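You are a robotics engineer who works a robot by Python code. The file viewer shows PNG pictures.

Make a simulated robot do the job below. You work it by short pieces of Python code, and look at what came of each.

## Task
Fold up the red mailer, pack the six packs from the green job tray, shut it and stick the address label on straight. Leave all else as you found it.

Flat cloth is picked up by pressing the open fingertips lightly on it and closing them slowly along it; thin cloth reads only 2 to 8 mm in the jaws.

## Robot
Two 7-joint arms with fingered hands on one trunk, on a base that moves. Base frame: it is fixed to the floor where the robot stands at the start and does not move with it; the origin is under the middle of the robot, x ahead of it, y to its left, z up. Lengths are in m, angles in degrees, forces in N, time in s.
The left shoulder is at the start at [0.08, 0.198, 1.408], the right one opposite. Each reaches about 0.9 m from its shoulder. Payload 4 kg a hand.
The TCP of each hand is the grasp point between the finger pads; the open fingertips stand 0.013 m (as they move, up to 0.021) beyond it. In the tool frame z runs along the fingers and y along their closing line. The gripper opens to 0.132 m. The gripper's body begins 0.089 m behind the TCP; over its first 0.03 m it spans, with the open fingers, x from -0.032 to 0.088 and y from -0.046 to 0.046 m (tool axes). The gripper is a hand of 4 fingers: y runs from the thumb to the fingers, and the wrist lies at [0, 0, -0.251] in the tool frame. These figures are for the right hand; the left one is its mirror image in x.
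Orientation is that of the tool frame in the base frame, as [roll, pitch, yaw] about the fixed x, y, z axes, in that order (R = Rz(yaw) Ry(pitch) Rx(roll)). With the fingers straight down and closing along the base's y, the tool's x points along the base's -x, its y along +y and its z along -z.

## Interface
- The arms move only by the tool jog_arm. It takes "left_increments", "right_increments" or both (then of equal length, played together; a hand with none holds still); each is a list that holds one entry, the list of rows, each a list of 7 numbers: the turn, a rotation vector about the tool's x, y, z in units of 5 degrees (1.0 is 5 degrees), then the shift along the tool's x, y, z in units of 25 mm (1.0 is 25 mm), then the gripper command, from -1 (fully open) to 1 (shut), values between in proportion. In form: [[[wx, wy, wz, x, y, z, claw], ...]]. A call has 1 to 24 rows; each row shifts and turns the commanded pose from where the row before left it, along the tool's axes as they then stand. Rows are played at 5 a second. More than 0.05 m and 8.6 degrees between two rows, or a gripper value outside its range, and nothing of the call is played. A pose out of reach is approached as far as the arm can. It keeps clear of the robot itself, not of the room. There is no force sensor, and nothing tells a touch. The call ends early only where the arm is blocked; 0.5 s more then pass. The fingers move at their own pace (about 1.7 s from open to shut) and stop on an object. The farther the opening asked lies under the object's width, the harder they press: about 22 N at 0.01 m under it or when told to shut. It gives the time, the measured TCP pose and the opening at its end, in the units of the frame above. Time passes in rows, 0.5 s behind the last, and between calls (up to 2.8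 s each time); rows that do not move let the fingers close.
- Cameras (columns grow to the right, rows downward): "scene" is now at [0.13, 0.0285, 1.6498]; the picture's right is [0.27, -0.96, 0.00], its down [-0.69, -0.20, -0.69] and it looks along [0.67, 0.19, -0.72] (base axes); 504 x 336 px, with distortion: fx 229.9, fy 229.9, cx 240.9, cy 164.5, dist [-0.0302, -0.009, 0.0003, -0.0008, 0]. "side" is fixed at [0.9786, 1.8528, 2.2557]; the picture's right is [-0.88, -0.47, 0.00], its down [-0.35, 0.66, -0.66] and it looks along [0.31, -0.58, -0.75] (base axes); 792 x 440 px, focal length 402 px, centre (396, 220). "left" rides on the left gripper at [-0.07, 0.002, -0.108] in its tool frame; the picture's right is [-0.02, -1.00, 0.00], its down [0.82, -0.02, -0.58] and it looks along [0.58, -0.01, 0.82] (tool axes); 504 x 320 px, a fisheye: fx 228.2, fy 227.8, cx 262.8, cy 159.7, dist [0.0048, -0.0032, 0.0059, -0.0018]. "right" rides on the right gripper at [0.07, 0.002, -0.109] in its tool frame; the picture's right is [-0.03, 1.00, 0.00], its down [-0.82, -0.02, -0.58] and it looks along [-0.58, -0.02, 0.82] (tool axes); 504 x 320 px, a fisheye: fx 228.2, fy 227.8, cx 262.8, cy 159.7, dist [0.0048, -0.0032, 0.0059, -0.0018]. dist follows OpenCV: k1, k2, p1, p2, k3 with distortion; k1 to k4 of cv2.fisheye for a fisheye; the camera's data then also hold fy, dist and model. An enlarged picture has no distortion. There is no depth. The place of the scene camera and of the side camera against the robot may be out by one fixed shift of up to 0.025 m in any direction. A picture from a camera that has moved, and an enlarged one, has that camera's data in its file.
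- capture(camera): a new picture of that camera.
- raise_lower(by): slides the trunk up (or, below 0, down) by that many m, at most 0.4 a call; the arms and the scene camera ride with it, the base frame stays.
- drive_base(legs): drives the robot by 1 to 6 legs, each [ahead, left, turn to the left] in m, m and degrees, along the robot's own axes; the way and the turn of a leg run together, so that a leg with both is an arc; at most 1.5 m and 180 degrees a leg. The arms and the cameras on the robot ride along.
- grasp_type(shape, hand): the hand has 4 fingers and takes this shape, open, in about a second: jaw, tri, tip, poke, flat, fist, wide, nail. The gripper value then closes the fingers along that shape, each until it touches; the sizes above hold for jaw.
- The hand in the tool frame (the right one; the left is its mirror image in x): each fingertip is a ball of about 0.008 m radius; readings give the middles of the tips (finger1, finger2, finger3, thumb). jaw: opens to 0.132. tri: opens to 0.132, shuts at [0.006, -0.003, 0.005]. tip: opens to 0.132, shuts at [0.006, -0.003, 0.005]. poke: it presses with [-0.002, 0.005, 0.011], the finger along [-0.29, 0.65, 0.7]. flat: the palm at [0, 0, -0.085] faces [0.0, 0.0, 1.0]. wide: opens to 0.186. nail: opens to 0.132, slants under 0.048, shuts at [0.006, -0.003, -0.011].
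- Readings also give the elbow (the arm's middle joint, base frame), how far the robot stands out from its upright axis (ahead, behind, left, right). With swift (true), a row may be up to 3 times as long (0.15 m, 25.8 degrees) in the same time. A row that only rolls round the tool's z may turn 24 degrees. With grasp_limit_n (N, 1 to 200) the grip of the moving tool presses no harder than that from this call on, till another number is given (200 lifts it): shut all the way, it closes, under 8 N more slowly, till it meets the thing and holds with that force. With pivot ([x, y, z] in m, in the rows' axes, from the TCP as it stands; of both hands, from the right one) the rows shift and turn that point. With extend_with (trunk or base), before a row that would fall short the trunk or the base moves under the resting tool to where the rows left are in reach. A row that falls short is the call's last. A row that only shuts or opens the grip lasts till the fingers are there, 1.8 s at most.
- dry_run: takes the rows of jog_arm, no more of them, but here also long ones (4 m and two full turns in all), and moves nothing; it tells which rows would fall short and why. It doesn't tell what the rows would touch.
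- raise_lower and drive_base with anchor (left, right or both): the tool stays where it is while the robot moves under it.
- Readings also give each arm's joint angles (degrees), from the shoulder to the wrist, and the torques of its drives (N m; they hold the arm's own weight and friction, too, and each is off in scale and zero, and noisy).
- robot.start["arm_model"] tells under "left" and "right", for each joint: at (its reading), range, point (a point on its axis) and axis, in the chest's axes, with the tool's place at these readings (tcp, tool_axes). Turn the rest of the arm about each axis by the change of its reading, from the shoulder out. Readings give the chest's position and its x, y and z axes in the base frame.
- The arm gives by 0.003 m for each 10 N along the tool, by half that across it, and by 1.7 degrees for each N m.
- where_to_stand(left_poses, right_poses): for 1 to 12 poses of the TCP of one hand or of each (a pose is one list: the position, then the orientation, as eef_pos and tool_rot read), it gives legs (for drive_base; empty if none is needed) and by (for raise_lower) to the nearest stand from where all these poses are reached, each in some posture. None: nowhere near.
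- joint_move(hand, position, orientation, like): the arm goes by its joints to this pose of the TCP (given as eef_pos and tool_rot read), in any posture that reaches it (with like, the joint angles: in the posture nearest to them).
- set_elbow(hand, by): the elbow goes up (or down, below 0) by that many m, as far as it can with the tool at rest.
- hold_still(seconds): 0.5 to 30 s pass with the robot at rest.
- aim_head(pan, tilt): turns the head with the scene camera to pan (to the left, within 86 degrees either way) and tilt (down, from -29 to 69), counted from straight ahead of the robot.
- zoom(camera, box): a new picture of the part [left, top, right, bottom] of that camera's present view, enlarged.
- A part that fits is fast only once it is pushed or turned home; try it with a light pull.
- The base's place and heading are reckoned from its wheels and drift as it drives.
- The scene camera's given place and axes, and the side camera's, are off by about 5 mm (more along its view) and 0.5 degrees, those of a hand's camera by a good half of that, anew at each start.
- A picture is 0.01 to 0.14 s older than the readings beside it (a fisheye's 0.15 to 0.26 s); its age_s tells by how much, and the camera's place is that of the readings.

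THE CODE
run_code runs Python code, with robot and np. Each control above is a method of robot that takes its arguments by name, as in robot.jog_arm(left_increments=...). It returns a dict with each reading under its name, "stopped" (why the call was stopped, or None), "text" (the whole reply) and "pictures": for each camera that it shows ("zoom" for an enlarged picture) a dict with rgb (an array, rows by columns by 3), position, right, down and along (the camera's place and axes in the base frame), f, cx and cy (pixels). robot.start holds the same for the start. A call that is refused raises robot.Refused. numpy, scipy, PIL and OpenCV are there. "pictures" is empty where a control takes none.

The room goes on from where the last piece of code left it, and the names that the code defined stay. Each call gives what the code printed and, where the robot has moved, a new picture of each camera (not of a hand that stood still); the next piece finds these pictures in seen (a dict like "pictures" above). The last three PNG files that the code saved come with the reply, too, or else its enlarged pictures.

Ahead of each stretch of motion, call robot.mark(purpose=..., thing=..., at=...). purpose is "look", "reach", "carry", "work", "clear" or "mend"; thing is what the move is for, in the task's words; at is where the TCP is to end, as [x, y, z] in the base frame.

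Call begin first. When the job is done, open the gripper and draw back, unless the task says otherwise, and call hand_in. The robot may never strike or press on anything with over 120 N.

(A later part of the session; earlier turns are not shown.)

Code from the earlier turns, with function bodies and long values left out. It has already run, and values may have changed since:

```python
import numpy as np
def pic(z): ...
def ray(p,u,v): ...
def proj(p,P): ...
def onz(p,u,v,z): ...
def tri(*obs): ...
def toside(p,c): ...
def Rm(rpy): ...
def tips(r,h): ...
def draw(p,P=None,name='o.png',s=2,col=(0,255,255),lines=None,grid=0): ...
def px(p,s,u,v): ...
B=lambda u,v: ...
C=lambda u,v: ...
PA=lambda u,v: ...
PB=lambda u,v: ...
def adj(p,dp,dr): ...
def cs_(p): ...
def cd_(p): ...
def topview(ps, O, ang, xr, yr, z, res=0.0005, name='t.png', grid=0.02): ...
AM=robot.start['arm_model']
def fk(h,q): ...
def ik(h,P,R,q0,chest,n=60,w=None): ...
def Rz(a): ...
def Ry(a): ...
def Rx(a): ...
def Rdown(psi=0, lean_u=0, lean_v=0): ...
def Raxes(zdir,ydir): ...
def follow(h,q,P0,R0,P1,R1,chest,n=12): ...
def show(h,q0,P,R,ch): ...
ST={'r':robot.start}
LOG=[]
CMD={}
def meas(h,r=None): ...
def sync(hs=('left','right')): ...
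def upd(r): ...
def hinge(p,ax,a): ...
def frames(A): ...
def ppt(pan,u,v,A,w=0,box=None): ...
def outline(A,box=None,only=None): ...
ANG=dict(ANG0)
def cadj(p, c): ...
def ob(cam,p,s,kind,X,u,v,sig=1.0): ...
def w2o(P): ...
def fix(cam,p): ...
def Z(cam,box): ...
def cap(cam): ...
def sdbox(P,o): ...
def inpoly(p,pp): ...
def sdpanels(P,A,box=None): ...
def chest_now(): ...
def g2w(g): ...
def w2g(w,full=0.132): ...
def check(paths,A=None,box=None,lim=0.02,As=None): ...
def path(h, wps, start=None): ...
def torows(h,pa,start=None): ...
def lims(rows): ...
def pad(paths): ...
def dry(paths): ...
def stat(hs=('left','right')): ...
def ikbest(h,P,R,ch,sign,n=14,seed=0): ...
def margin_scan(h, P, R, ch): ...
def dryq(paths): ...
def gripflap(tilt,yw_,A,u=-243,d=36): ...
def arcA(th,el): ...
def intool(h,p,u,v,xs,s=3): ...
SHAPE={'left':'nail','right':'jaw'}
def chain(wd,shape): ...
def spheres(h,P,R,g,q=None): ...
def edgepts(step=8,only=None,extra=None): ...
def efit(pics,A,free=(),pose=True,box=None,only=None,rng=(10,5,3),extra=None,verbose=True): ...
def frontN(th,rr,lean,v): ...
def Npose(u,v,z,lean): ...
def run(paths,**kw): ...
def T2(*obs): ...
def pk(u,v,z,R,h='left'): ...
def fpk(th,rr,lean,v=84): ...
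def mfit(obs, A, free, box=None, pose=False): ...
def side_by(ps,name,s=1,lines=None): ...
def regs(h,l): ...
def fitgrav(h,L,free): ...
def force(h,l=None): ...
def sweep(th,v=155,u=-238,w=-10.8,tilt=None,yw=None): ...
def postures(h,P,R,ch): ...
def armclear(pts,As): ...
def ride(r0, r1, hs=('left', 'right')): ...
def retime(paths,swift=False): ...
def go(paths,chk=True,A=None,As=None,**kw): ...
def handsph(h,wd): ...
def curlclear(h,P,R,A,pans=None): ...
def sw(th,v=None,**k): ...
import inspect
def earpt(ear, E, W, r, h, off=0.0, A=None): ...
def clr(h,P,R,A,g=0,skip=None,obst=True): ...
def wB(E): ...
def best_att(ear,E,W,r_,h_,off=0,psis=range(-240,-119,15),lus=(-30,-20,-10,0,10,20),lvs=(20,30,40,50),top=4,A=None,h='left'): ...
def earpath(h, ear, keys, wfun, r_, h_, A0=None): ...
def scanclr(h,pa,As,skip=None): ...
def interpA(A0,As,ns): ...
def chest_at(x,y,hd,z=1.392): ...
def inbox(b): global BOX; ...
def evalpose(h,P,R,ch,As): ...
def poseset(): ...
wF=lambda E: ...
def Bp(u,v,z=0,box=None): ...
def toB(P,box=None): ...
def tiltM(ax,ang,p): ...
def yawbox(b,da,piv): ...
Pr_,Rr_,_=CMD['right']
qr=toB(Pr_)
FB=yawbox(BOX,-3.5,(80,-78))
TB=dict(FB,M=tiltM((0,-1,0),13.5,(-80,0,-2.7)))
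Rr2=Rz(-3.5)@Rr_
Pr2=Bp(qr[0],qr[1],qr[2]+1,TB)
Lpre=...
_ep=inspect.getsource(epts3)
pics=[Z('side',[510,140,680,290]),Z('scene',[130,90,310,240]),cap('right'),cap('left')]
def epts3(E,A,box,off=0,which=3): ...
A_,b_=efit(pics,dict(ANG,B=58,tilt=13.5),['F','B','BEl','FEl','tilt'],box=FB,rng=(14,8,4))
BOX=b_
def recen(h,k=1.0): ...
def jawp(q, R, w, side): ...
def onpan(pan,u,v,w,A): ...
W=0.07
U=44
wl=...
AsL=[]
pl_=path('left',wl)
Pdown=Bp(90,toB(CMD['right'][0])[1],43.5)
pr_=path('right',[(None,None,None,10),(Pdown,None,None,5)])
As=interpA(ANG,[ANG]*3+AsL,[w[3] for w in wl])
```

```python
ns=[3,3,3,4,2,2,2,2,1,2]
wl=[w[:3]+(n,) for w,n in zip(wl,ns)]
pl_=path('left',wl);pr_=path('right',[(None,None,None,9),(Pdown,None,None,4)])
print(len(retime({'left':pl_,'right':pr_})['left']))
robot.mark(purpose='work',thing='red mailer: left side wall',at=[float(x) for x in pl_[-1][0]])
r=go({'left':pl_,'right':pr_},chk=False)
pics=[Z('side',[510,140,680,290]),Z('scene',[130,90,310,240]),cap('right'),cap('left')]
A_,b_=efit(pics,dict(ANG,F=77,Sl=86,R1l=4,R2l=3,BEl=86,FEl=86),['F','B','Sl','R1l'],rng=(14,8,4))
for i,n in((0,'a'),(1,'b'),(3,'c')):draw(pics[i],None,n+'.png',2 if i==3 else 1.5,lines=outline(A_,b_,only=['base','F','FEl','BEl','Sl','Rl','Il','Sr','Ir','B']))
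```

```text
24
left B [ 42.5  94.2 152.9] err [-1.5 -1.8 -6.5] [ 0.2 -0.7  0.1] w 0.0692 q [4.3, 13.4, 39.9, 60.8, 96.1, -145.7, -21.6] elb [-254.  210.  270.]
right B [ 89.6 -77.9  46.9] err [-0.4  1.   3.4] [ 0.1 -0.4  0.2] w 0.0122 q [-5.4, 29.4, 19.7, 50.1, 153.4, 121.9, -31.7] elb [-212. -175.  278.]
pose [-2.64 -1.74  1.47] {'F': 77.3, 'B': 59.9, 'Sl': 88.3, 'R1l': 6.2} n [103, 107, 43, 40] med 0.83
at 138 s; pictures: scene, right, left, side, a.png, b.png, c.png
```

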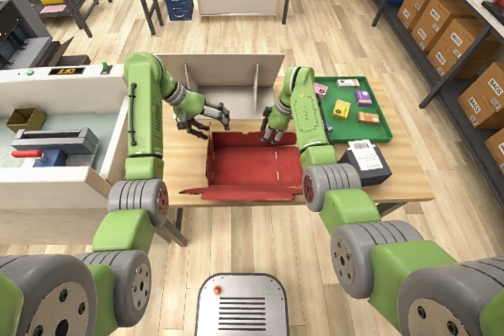

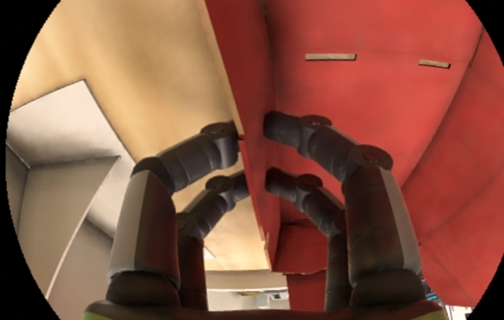

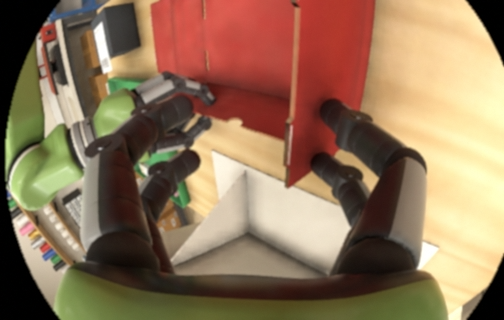

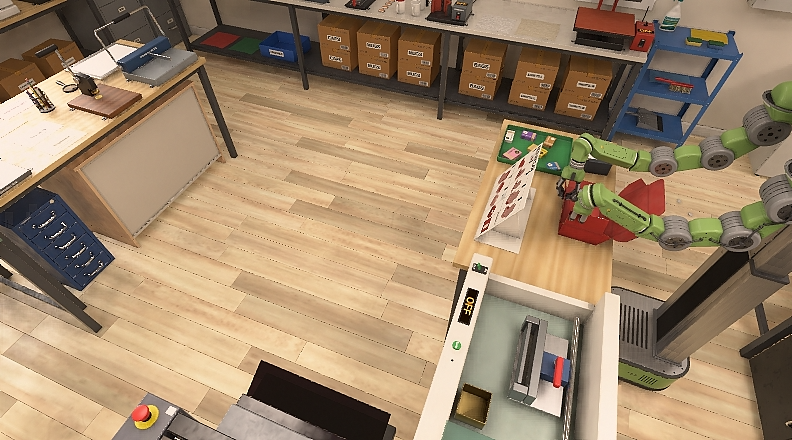

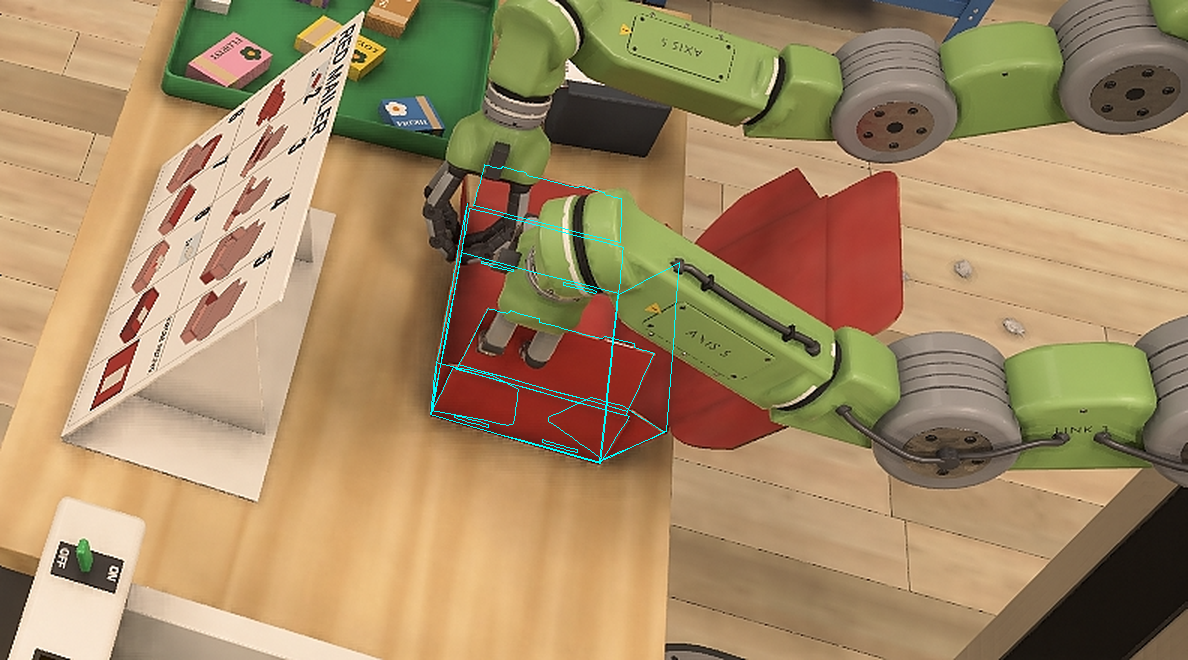

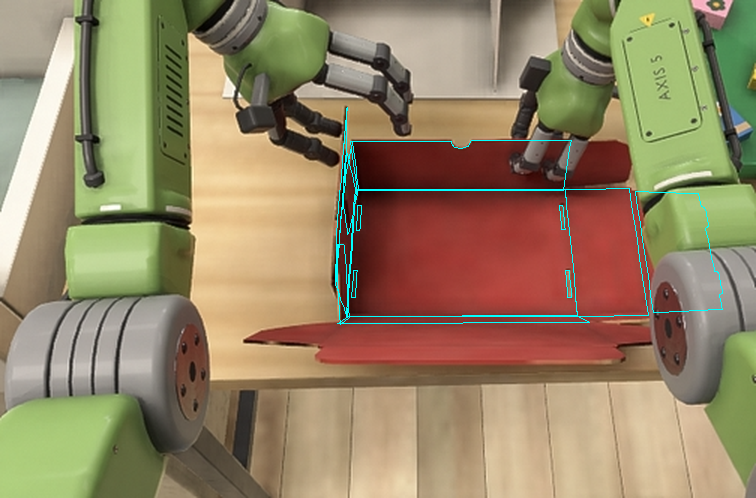

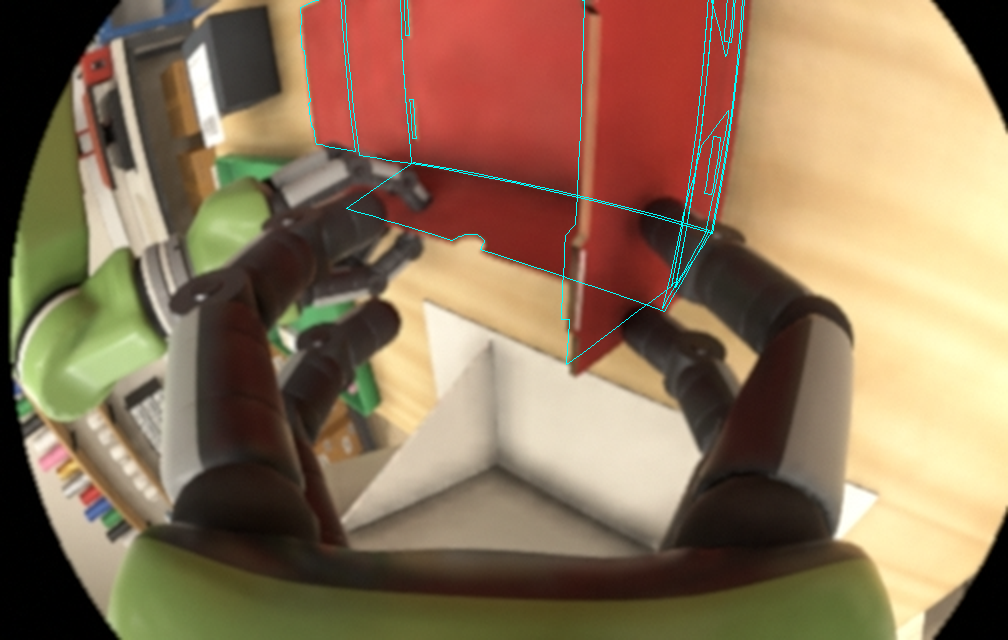

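```python
BOX=b_;ANG.update(F=77.3,B=60,Sl=88,R1l=6,R2l=3,BEl=87,FEl=87);recen('left')
def rollA(phi,S=91,s='l',**k):
    r1=min(phi*0.6,90);A=dict(ANG,**k);A['S'+s]=S;A['R1'+s]=r1;A['R2'+s]=phi-r1;return A
def ipt(phi,d,U,S=91,s='l',off=0):
    return onpan('I'+s,U,(200+d)*(1 if s=='l' else -1),-11.1-off,rollA(phi,S,s))
U=43
kf=[(9,52,35,0.07,-1,3),(28,53,35,0.07,-1,2),(46,53,35,0.07,-1,2),(61,50,35,0.06,-1,2),(62,30,29,0.02,-1,4),(64,60,28,0.03,1,1),(70,58,30,0.068,1,3)]
wl=[(*jawp(ipt(phi,d,U),Rdown(-180,0,ln),w,sd),n) for phi,d,ln,w,sd,n in kf]
def straddle(phi,d,ln,U,vo=131.0,S=90,s='l',psi=-180,lu=0):
    sg=1 if s=='l' else -1;qi=ipt(phi,d,U,S,s);D=(vo-sg*qi[1])/np.cos(np.radians(ln));R=Rdown(psi,lu,sg*ln)
    side=1 if (Rz(BOX['a']).T@R[:,1])[1]*sg<0 else -1
    return jawp(qi,R,(D-16)/1000,side)
wl+=[(*straddle(92,55,27,U),3)]
pl_=path('left',wl);As=interpA(ANG,[rollA(k[0],F=90,FEl=90,B=60+k[0]*0.3) for k in kf]+[rollA(92,F=90,FEl=90,B=85)],[w[3] for w in wl])
qr=toB(CMD['right'][0]);print(qr)
pr_=path('right',[(Bp(qr[0]-10.5,qr[1],qr[2]+0.5),None,None,4)])
for i,(P,R,g) in enumerate(pl_):
    w=g2w(g);T=[toB(P+R@np.array([0,s*(w/2+.008),.005])) for s in(-1,1)]
    D=sdpanels(np.array([Bp(*t) for t in T]),As[i]);print(i,round(w*1000),np.round(T[0][1:]),np.round(T[1][1:]),np.round(np.minimum(np.minimum(D['Il'],D['Sl']),D['Rl'])*1000-8.5,1))
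check({'left':pl_,'right':pr_},As=As);print(dryq(retime({'left':pl_,'right':pr_})))
```

```text
[ 90.6364 -79.4539  43.5   ]
0 70 [126. 128.] [ 56. 177.] [ 2.3 50.3]
1 70 [123. 131.] [ 53. 180.] [ 2.1 51.5]
2 70 [119. 131.] [ 49. 181.] [ 0.6 53.2]
3 70 [111. 131.] [ 41. 180.] [ 1.5 50.6]
4 70 [101. 129.] [ 30. 179.] [ 0.6 51.4]
5 70 [ 91. 126.] [ 21. 176.] [-0.  52.6]
6 70 [ 84. 121.] [ 14. 171.] [ 0.6 52.7]
7 65 [ 79. 116.] [ 13. 162.] [ 0.5 48.1]
8 60 [ 76. 110.] [ 14. 153.] [ 0.6 43.6]
9 50 [ 76. 107.] [ 21. 144.] [-1.3 31.7]
10 40 [ 81. 105.] [ 34. 135.] [-0.5 17.4]
11 30 [ 88. 103.] [ 48. 126.] [0.8 4.9]
12 20 [ 93. 100.] [ 62. 117.] [0.6 1.9]
13 30 [106.  90.] [ 65. 112.] [-1.8  0.6]
14 43 [118.  81.] [ 66. 109.] [-5.   0.8]
15 55 [129.  72.] [ 67. 107.] [-0.   1.2]
16 68 [136.  63.] [ 64. 105.] [7.4 0.6]
17 66 [136.  58.] [64. 98.] [7.  1.6]
18 65 [134.  53.] [63. 91.] [5.4 1.7]
19 63 [131.  48.] [60. 84.] [1.9 1.6]
20 rows; right/tip/F -5@2, left/tip/Il -5@14, left/tip/Rl -5@14, left/tip/Sl -1@14, left/tip/FEl 2@15, right/fing/F 3@2, right/arm/Dr 8@17, right/arm/T 12@2, right/arm/L 15@17 {'left': array([   1.,   15.,   27.,   64.,   77., -133.,  -34.]), 'right': array([ -5.,  28.,  21.,  51., 153., 123., -32.])}
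every row is in reach
at 138 s; pictures: scene, side
```

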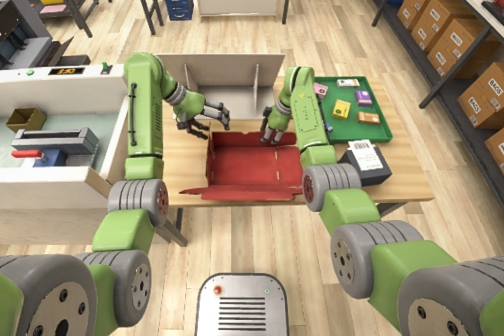

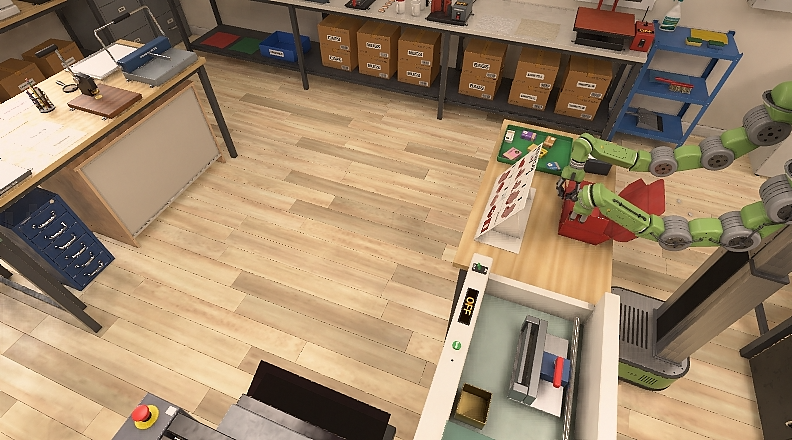

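```python
robot.mark(purpose='work',thing='red mailer: roll the left inner wall over',at=[float(x) for x in pl_[8][0]])
r=go({'left':pl_[:9],'right':pr_},chk=False)
pics=[Z('side',[530,150,660,260]),Z('scene',[170,100,300,220]),cap('right'),cap('left')]
A_,b_=efit(pics,rollA(61,F=89,FEl=90,B=72),['F','B','Sl','R1l'],rng=(20,14,8,4))
for i,n in((0,'a'),(1,'b'),(3,'c')):draw(pics[i],None,n+'.png',2 if i==3 else 1.5,lines=outline(A_,b_,only=['base','F','FEl','BEl','Sl','Rl','Il','B']))
```

```text
left B [ 46.5  47.7 138.1] err [ 3.5 -0.2  2.6] [ 0.4 -0.5 -0.1] w 0.0507 q [-1.1, 12.8, 36.5, 63.7, 88.3, -136.9, -23.8] elb [-255.  200.  259.]
right B [ 81.4 -79.2  46.6] err [1.2 0.3 2.6] [-0.  -0.5  0.2] w 0.0124 q [-5.4, 26.2, 21.7, 52.9, 152.2, 123.9, -32.5] elb [-224. -173.  268.]
pose [-4.29  2.55 -0.54] {'F': 83.4, 'B': 71.6, 'Sl': 93.4, 'R1l': 31.8} n [16, 40, 37, 41] med 0.80
at 141 s; pictures: scene, right, left, side, a.png, b.png, c.png
```

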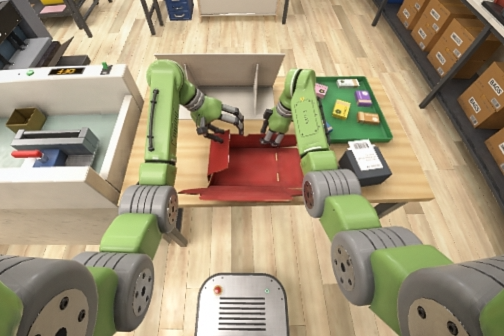

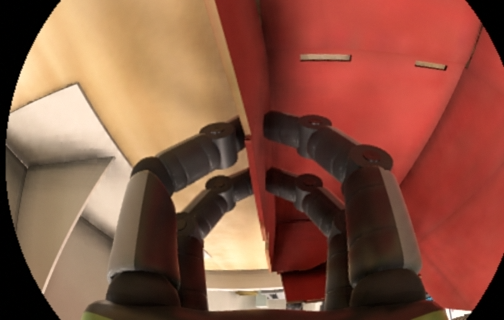

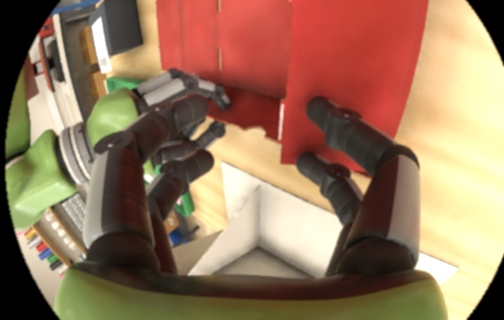

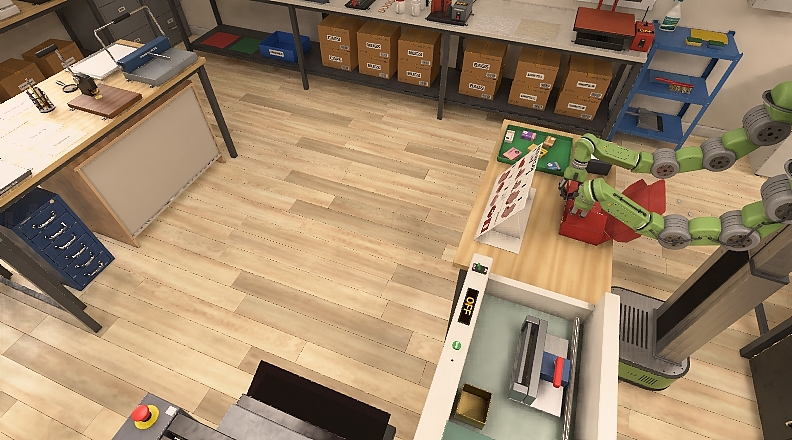

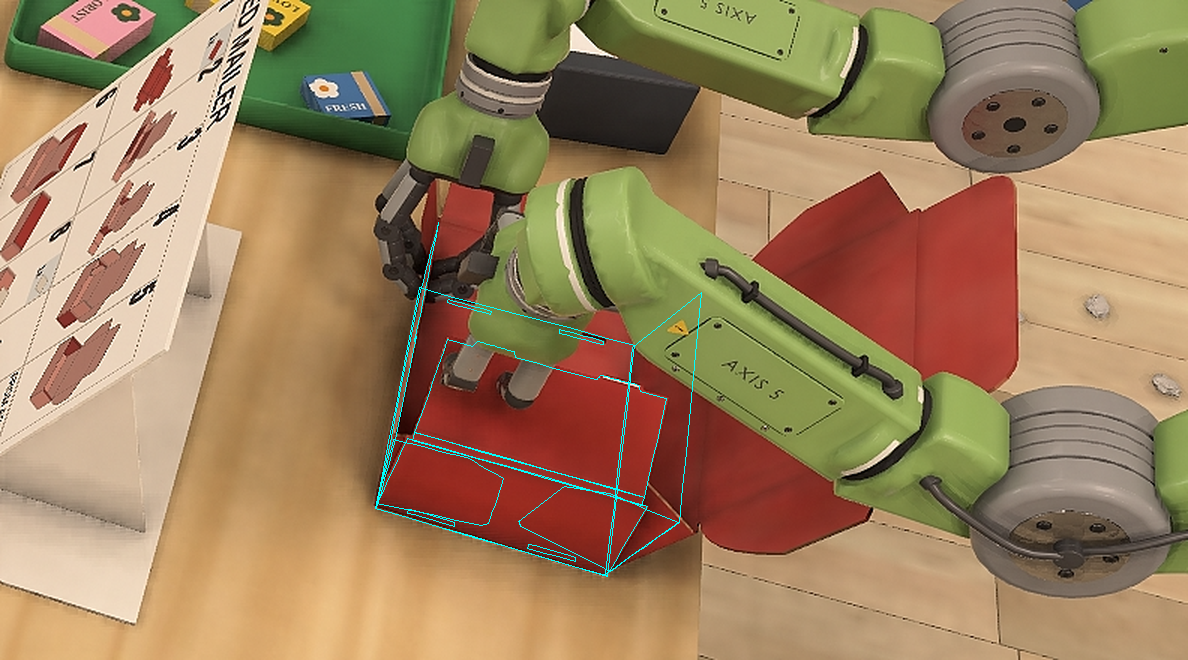

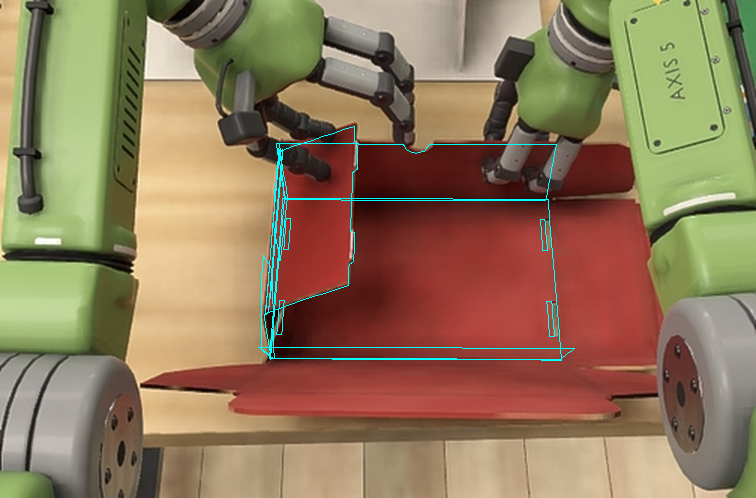

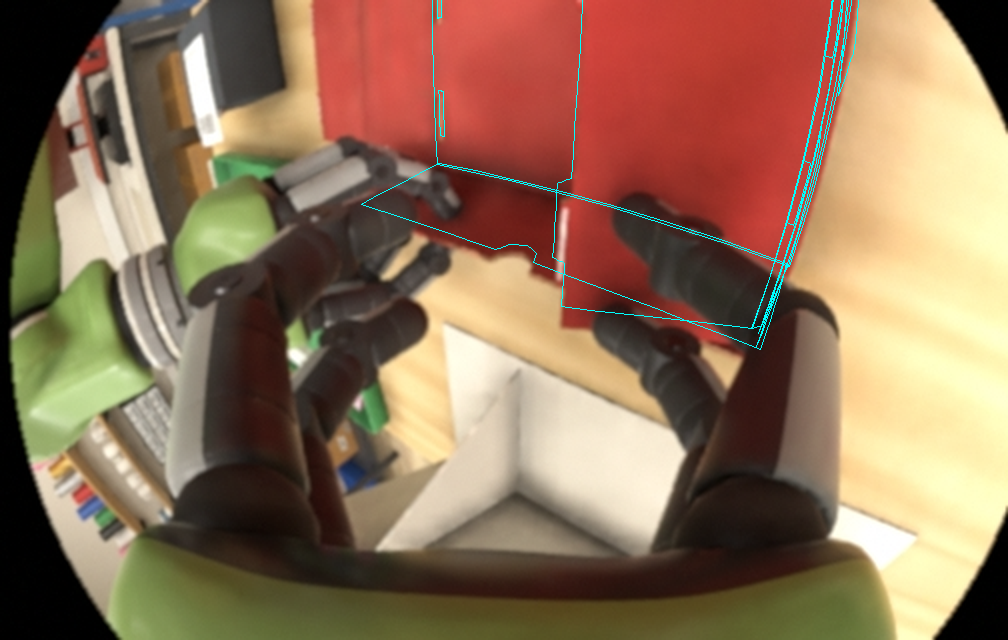

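```python
A_,b_=efit(pics,rollA(56,S=94,F=82,FEl=95,B=60,BEl=98),['F','B','Sl','R1l'],rng=(10,6,3))
p1=Z('side',[565,195,625,255]);p2=Z('scene',[200,130,270,200]);p3=Z('right',[240,200,360,320])
on=['base','F','FEl','BEl','Sl','Rl','Il','B']
draw(p1,None,'a.png',2,lines=outline(A_,b_,only=on));draw(p2,None,'b.png',2,lines=outline(A_,b_,only=on));draw(p3,None,'c.png',2)
```

```text
pose [-4.91 -0.08 -0.65] {'F': 82.4, 'B': 60.4, 'Sl': 95.1, 'R1l': 26.7} n [87, 62, 39, 24] med 0.99
at 141 s; pictures: a.png, b.png, c.png
```

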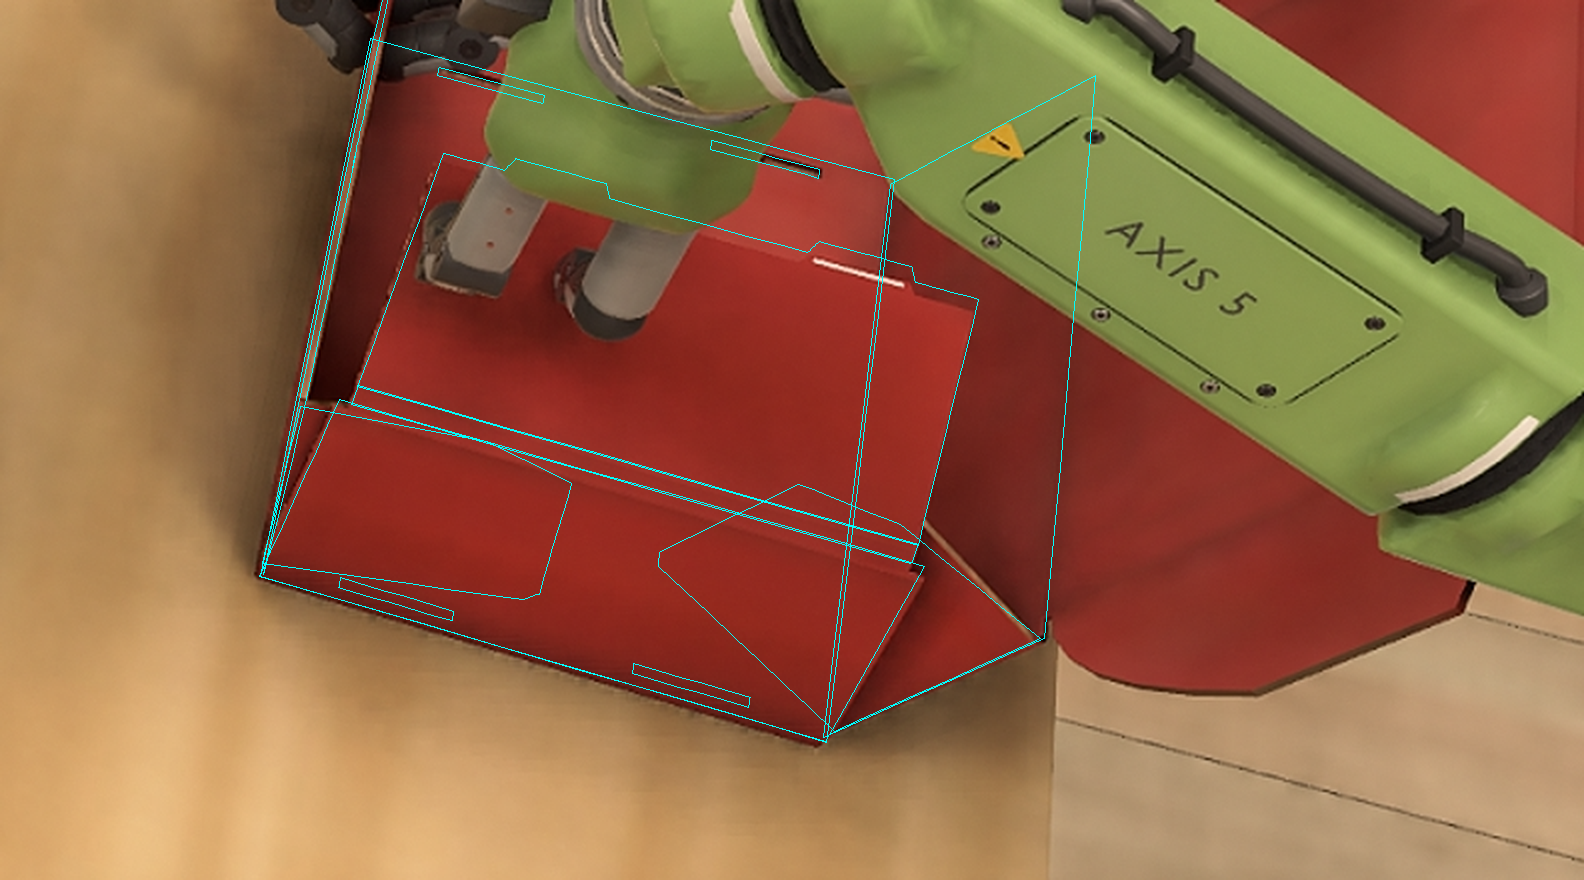

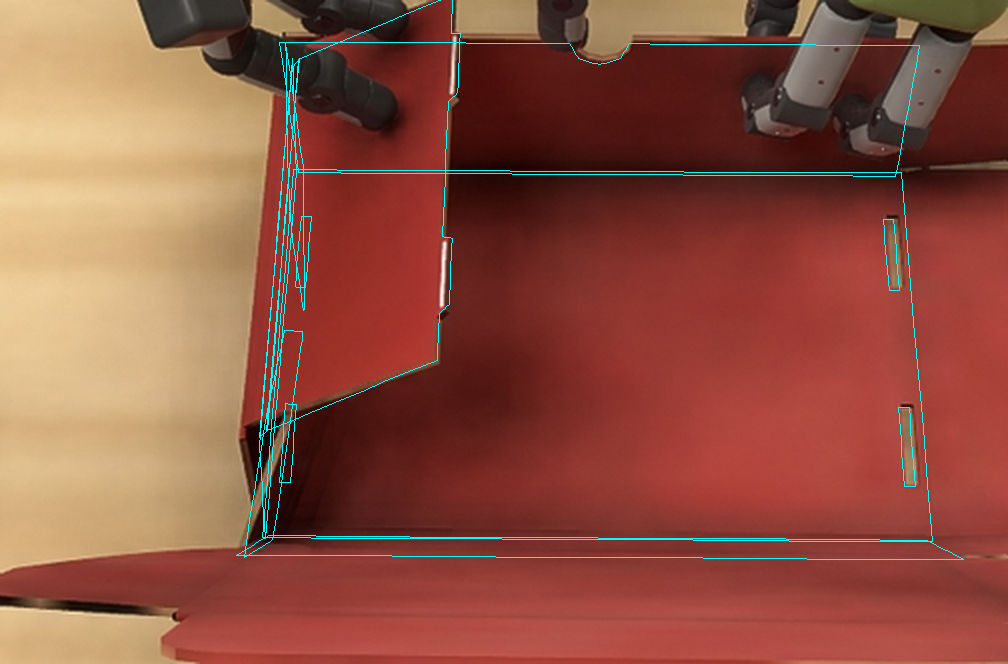

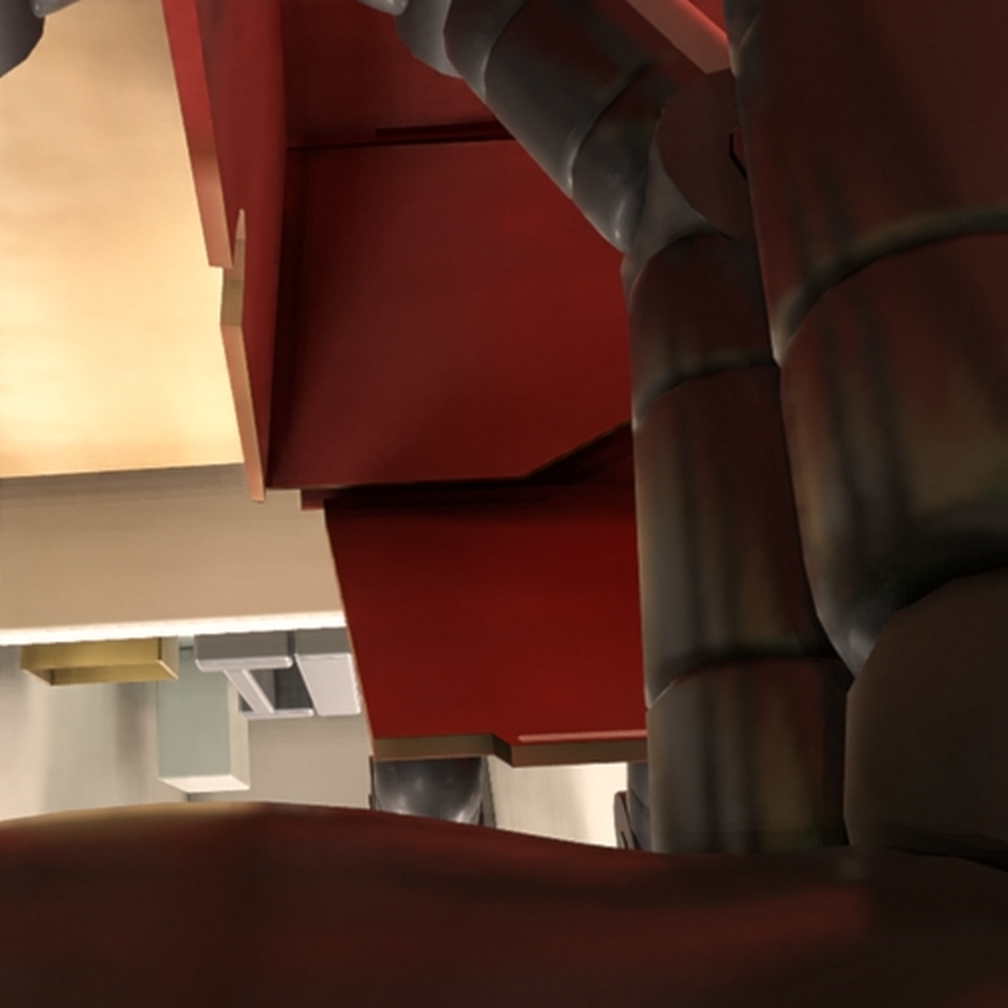

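```python
obs=[(p2,2,'Sl',(-80,194),(243,428)),(p2,2,'Il',(-73,272),(438,362)),(p2,2,'BEl',(-151,117.5),(243,546)),(p1,2,'Sl',(-80,194),(921,574)),(p1,2,'Il',(-73,272),(975,311)),(p1,2,'Sl',(80,194),(337,406)),(p1,2,'base',(-80,120.5),(824,742)),(p1,2,'base',(80,120.5),(261,576)),(p1,2,'BEl',(-151,117.5),(1040,640))]
A2,b2=mfit(obs,dict(A_,R2l=28),['Sl','R1l','B'],box=b_,pose=True)
for E in(90,95,100,105,110):
    A=dict(A2,BEl=E);print(E,np.round((proj(p2,np.array([ppt('BEl',-151,117.5,A,-1,b2),ppt('BEl',-147,168,A,-1,b2),ppt('BEl',-134,193,A,-1,b2)]))+.5)*2).tolist(),np.round((proj(p1,np.array([ppt('BEl',-147,168,A,-1,b2)]))+.5)*2).tolist(),np.round(sdpanels(np.array([ppt('BEl',-147,168,A,-1,b2),ppt('BEl',-134,193,A,-1,b2)]),A,b2)['Il']*1000,1),np.round([onpan('BEl',-147,168,-1,A),onpan('BEl',-134,193,-1,A)]).tolist())
print(force('left'))
```

```text
[ 0.1 -0.9 -0.4] {'Sl': 92.2, 'R1l': 28.5, 'B': 61.1} [ 1.   4.9 -0.9  0.7 -0.4  2.  -0.2  0.5 -1.  -0.4 -0.6 -0.  -0.6  0.1 -1.3 -0.7 -1.9 -0.6]
90 [[242.0, 553.0], [246.0, 398.0], [254.0, 324.0]] [[890.0, 541.0]] [4.3 4.9] [[-68.0, 118.0, 82.0], [-40.0, 118.0, 83.0]]
95 [[242.0, 553.0], [260.0, 399.0], [273.0, 325.0]] [[892.0, 530.0]] [2.  1.4] [[-68.0, 113.0, 82.0], [-40.0, 111.0, 83.0]]
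100 [[242.0, 553.0], [273.0, 401.0], [292.0, 328.0]] [[894.0, 521.0]] [-0.5  0.4] [[-69.0, 109.0, 82.0], [-41.0, 104.0, 82.0]]
105 [[242.0, 553.0], [286.0, 404.0], [311.0, 332.0]] [[898.0, 512.0]] [1.2 4.3] [[-70.0, 104.0, 81.0], [-42.0, 98.0, 82.0]]
110 [[242.0, 553.0], [299.0, 408.0], [330.0, 338.0]] [[903.0, 504.0]] [3.9 8.4] [[-71.0, 100.0, 81.0], [-44.0, 92.0, 81.0]]
[ 2.5 -2.2 -4.6]
at 141 s; pictures: none, as the robot has not moved
```

```python
BOX=b2;ANG.update(F=82.4,B=61,Sl=92,R1l=29,R2l=28,BEl=104,FEl=91)
ch=chest_now();q0=np.array(ST['r']['right_joint angles'])
def tryp(h,P,R,A,g,q0,ch,skip=None):
    ps=postures(h,P,R,ch);q,e,a,pts=ik(h,P,R,q0,ch,200);c=clr(h,P,R,A,g,skip=skip);k=min(c,key=c.get)
    return (round(min(p[1] for p in ps)) if ps else None,round(e*1000),round(a),np.round(q).astype(int).tolist(),k,round(c[k]),round(armclear([pts[2],pts[3],pts[4],pts[5]],[A])*1000))
for B in(61,90):
    A=dict(ANG,B=B,L=0)
    for s,v in((178,-150),):
        q=onpan('Dr',-80-s,v,-1.3,A)
        for lu in(-25,-10,5,20):
            print(B,'top',lu,np.round(q),tryp('right',Bp(*q),Rdown(90,lu,-15),A,w2g(0.06),q0,ch))
    for s,v in((125,-150),(100,-132)):
        q=onpan('Dr',-80-s,v,-11,A)
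        for psi in(0,30,60):
          for lu in(-20,0):
            P,R,g=jawp(q,Rdown(psi,lu,-20),0.05,1);P=P+R[:,0]*0.018*np.sign((Rz(BOX['a']).T@R[:,0])[0])*-1
            print(B,'edge',s,psi,lu,np.round(q),tryp('right',P,R,A,g,q0,ch,skip=['Dr']))
print(toB(chest_now()[0]+chest_now()[1]@np.array(AM['right']['point'][1])))
```

```text
61 top -25 [-167. -150.  155.] (104, 0, 0, [6, -46, 42, 131, 151, 130, -48], 'Dr', 27, 125)
61 top -10 [-167. -150.  155.] (118, 0, 0, [5, -46, 64, 109, 129, 158, -65], 'Dr', 23, 111)
61 top 5 [-167. -150.  155.] (126, 5, 1, [4, -55, 94, 75, 123, 163, -69], 'Dr', 16, 105)
61 top 20 [-167. -150.  155.] (135, 50, 5, [2, -45, 94, 54, 123, 163, -66], 'Dr', 8, 77)
61 edge 125 0 -20 [-149. -150.  103.] (103, 0, 0, [20, -37, 32, 123, 158, 132, 28], 'Dr', -11, 129)
61 edge 125 0 0 [-149. -150.  103.] (117, 0, 0, [15, -43, 67, 90, 131, 160, 14], 'Dr', -9, 113)
61 edge 125 30 -20 [-149. -150.  103.] (103, 0, 0, [20, -35, 36, 119, 157, 133, -2], 'Dr', -8, 126)
61 edge 125 30 0 [-149. -150.  103.] (114, 0, 0, [15, -38, 65, 87, 130, 162, -17], 'Dr', -8, 109)
61 edge 125 60 -20 [-149. -150.  103.] (102, 0, 0, [17, -34, 40, 115, 157, 134, -30], 'Dr', -6, 119)
61 edge 125 60 0 [-149. -150.  103.] (113, 0, 0, [13, -34, 65, 83, 132, 159, -43], 'Dr', -10, 102)
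61 edge 100 0 -20 [-137. -132.   82.] (97, 0, 0, [15, -35, 29, 121, 162, 123, 37], 'Dr', -16, 101)
61 edge 100 0 0 [-137. -132.   82.] (110, 0, 0, [11, -33, 51, 96, 133, 158, 20], 'Dr', -9, 90)
61 edge 100 30 -20 [-137. -132.   82.] (97, 0, 0, [15, -33, 32, 117, 161, 125, 6], 'Dr', -15, 102)
61 edge 100 30 0 [-137. -132.   82.] (109, 0, 0, [11, -27, 48, 95, 131, 161, -12], 'Dr', -8, 81)
61 edge 100 60 -20 [-137. -132.   82.] (96, 0, 0, [12, -32, 36, 113, 160, 125, -22], 'Dr', -12, 100)
61 edge 100 60 0 [-137. -132.   82.] (106, 0, 0, [10, -25, 50, 90, 134, 157, -38], 'Dr', -10, 74)
90 top -25 [ -80. -150.  177.] (101, 0, 0, [4, -30, 50, 113, 145, 139, -51], 'Dr', 21, 139)
90 top -10 [ -80. -150.  177.] (114, 0, 0, [3, -31, 72, 86, 127, 160, -65], 'Dr', 27, 127)
90 top 5 [ -80. -150.  177.] (126, 8, 1, [3, -29, 94, 49, 123, 163, -68], 'Dr', 27, 111)
90 top 20 [ -80. -150.  177.] (133, 31, 1, [2, -3, 94, 5, 123, 163, -68], 'Dr', 23, 92)
90 edge 125 0 -20 [ -90. -150.  124.] (101, 0, 0, [16, -26, 35, 114, 154, 138, 30], 'Dr', 5, 146)
90 edge 125 0 0 [ -90. -150.  124.] (115, 0, 0, [12, -33, 74, 73, 132, 159, 18], 'Dr', -2, 133)
90 edge 125 30 -20 [ -90. -150.  124.] (99, 0, 0, [16, -24, 39, 109, 153, 138, 0], 'Dr', 7, 142)
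90 edge 125 30 0 [ -90. -150.  124.] (115, 0, 0, [12, -29, 74, 68, 135, 156, -10], 'Dr', 2, 127)
90 edge 125 60 -20 [ -90. -150.  124.] (98, 0, 0, [14, -23, 42, 105, 153, 138, -28], 'Dr', 8, 139)
90 edge 125 60 0 [ -90. -150.  124.] (112, 0, 0, [11, -22, 67, 70, 131, 160, -42], 'Dr', 4, 116)
90 edge 100 0 -20 [ -90. -132.   99.] (96, 0, 0, [12, -27, 32, 114, 158, 128, 37], 'Dr', 5, 120)
90 edge 100 0 0 [ -90. -132.   99.] (110, 0, 0, [9, -27, 58, 84, 133, 159, 21], 'Dr', -5, 104)
90 edge 100 30 -20 [ -90. -132.   99.] (94, 0, 0, [12, -25, 35, 110, 158, 129, 7], 'Dr', 7, 115)
90 edge 100 30 0 [ -90. -132.   99.] (108, 0, 0, [10, -23, 59, 79, 135, 156, -7], 'Dr', -9, 99)
90 edge 100 60 -20 [ -90. -132.   99.] (94, 0, 0, [11, -23, 38, 106, 157, 129, -21], 'Dr', 6, 111)
90 edge 100 60 0 [ -90. -132.   99.] (108, 0, 0, [8, -15, 51, 81, 132, 160, -39], 'Dr', -13, 89)
[-437.9282 -198.097   506.2448]
at 141 s; pictures: none, as the robot has not moved
```

```python
P,R=meas('left');print(ST['r']['left_fingertips'],g2w(CMD['left'][2]));T=np.array([P+R@np.array(t) for t in ST['r']['left_fingertips']]);print(np.round(toB(T),1))
l=(np.c_[toB(T),np.ones(4)]@np.linalg.inv(frames(ANG)['Il']).T)[:,:3];print(np.round(l,1));stat()
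print([ (round(l_['time'],1),l_['left_gripper_width']) for l_ in LOG[-4:]])
```

```text
[[-0.0172, 0.0324, 0.0045], [0.0176, 0.0321, 0.0049], [0.0176, -0.032, 0.0052], [-0.0192, -0.0344, 0.0045]] 0.06
[[ 33.6  20.2 152.7]
 [ 68.4  20.7 152.5]
 [ 67.9  73.3 115.8]
 [ 31.   75.1 114.7]]
[[ 33.6 319.8 -16.6]
 [ 68.4 319.2 -16.7]
 [ 67.9 255.3 -12.4]
 [ 31.  253.2 -12.4]]
left B [ 50.4  49.7 138.1] err [ 3.5 -0.1  2.6] [ 0.4 -0.5 -0.1] w 0.0507 q [-1.1, 12.8, 36.5, 63.7, 88.3, -136.9, -23.8] elb [-254.  196.  259.]
right B [ 87.6 -76.6  46.6] err [1.2 0.3 2.6] [-0.  -0.5  0.2] w 0.0124 q [-5.4, 26.2, 21.7, 52.9, 152.2, 123.9, -32.5] elb [-216. -176.  268.]
[(131.6, 0.0002), (132.5, 0.1306), (138.5, 0.0692), (140.7, 0.0507)]
at 141 s; pictures: none, as the robot has not moved
```

```python
recen('left');U=42
def showtips(pl_,As,s='l'):
    for i,(P,R,g) in enumerate(pl_):
        w=g2w(g);T=[toB(P+R@np.array([0,k*(w/2+.008),.005])) for k in(-1,1)]
        D=sdpanels(np.array([Bp(*t) for t in T]),As[min(i,len(As)-1)]);print(i,round(w*1000),np.round(T[0][1:]),np.round(T[1][1:]),np.round(np.minimum(np.minimum(D['I'+s],D['S'+s]),D['R'+s])*1000-8.5,1))
kf=[(61,42,34,0.04,-1,2),(62,30,29,0.022,-1,2),(63,62,21,0.034,1,2),(64,58,20,0.068,1,3),(65,56,32,0.068,1,2)]
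wl=[(*jawp(ipt(phi,d,U,92),Rdown(-180,0,ln),w,sd),n) for phi,d,ln,w,sd,n in kf]
pl_=path('left',wl);As=interpA(ANG,[rollA(k[0],92) for k in kf],[w[3] for w in wl]);showtips(pl_,As)
robot.mark(purpose='work',thing='red mailer: roll the left inner wall over',at=[float(x) for x in pl_[-1][0]])
r=go({'left':pl_},As=As)
def ltips(h='left'):
    P,R=meas(h);T=np.array([P+R@np.array(t) for t in ST['r'][h+'_fingertips']]);return np.round(toB(T),1)
print(ltips())
p1=Z('side',[560,185,630,255]);p2=Z('scene',[190,120,290,210]);p3=cap('left')
A=rollA(65,92)
draw(p1,None,'a.png',1.5,lines=outline(A,BOX,only=on));draw(p2,None,'b.png',2,lines=outline(A,BOX,only=on));draw(p3,None,'c.png',2,lines=outline(A,BOX,only=on))
```

```text
0 50 [ 79. 109.] [ 25. 146.] [ 0.7 29.9]
1 40 [ 81. 105.] [ 35. 137.] [ 0.6 17.9]
2 31 [ 87. 102.] [ 47. 126.] [0.2 5.7]
3 22 [92. 99.] [ 58. 118.] [0.6 2.6]
4 28 [100.  96.] [ 60. 115.] [2.1 1.7]
5 34 [109.  95.] [ 62. 112.] [4.1 0.6]
6 45 [122.  90.] [ 64. 112.] [5.7 1.4]
7 57 [135.  86.] [ 67. 111.] [12.2  2.2]
8 68 [144.  81.] [ 65. 110.] [18.1  0.6]
9 68 [142.  73.] [ 66. 110.] [14.3  1.4]
10 68 [138.  64.] [ 66. 108.] [9.9 0.6]
11 rows; right/tip/F -3@0, left/tip/Il 0@2, left/tip/Rl 6@6, right/fing/F 6@0, right/arm/T 17@0 {'left': array([   5.,   13.,   31.,   63.,   85., -136.,  -33.])}
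left B [ 41.8 103.9  89.2] err [-0.2 -0.7 -0.9] [ 0.2 -0.2 -0.1] w 0.0726 q [4.1, 11.7, 32.7, 63.1, 84.4, -136.0, -33.2] elb [-262.  215.  248.]
[[ 23.6  58.4 112.6]
 [ 60.   58.6 113.2]
 [ 59.8 137.4  62.4]
 [ 24.3 137.3  62.7]]
at 144 s; pictures: scene, left, side, a.png, b.png, c.png
```

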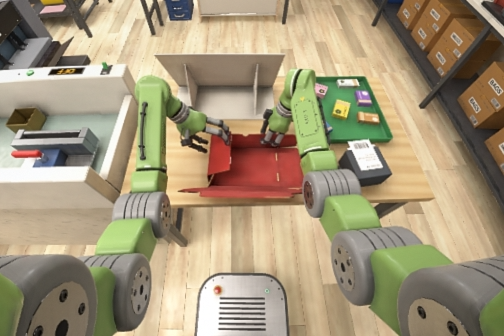

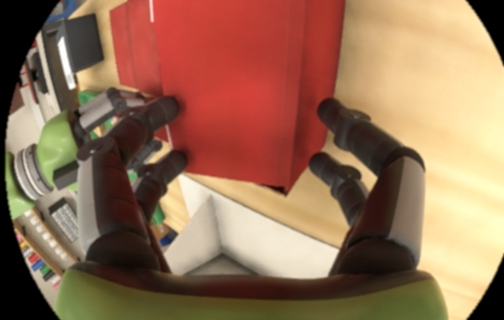

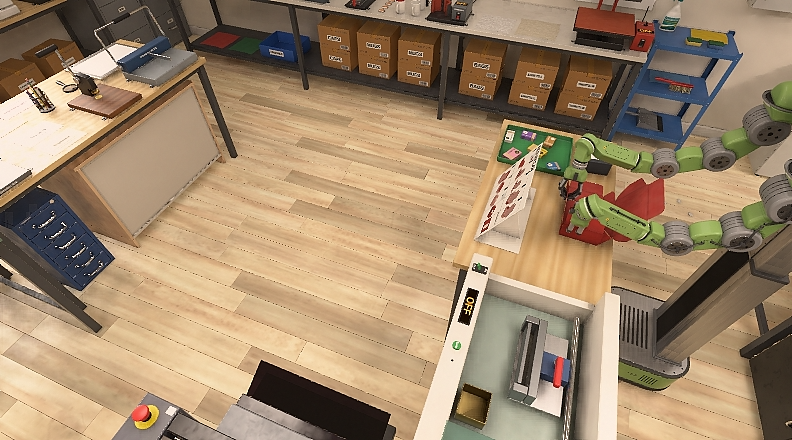

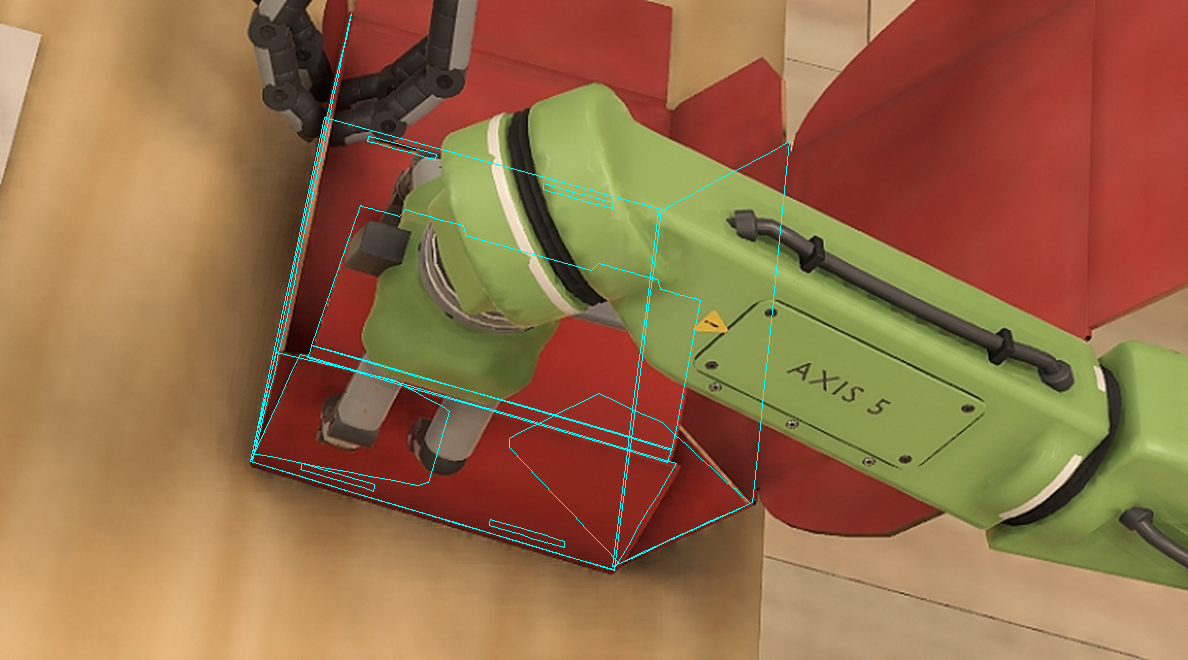

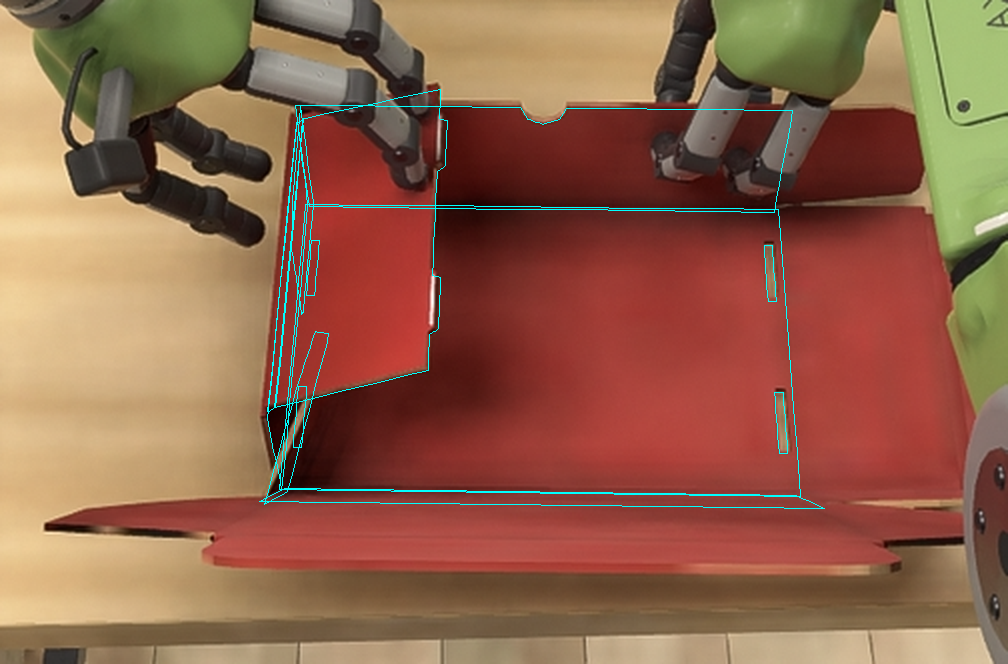

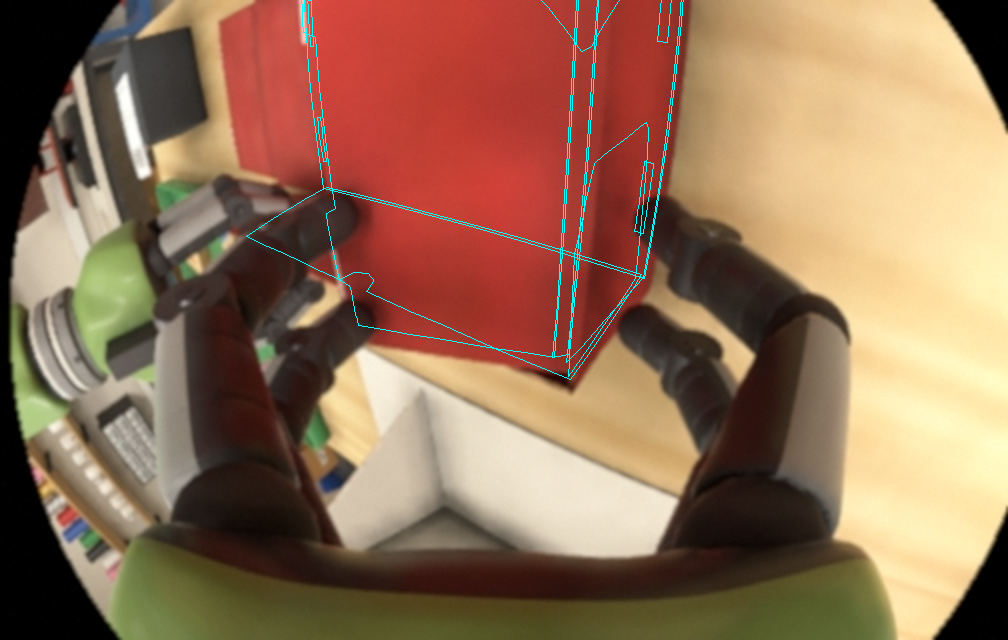

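```python
w_=straddle(75,52,32,U,vo=132,S=91);print(g2w(w_[2]))
pl_=path('left',[(*w_,3)])
r=go({'left':pl_},chk=False);print(ltips(),force('left'))
p1=Z('side',[560,165,670,255]);p2=Z('scene',[190,120,290,210]);p3=Z('right',[240,200,360,320])
A=rollA(72,91,BEl=110)
draw(p1,None,'a.png',1.5,lines=outline(A,BOX));draw(p2,None,'b.png',2,lines=outline(A,BOX,only=on));draw(p3,None,'c.png',1.5)
```

```text
0.06077719882995584
left B [ 40.5 102.9  83.2] err [-1.5  0.8  0.3] [-0.2 -0.2  0.1] w 0.0618 q [4.2, 11.9, 31.7, 63.1, 83.6, -134.6, -34.7] elb [-266.  213.  245.]
[[ 22.7  68.9  98.8]
 [ 58.6  67.2  99.6]
 [ 58.7 133.3  57.3]
 [ 22.5 133.6  58. ]] [ 0.5 -3.4 -5.4]
at 145 s; pictures: scene, left, side, a.png, b.png, c.png
```

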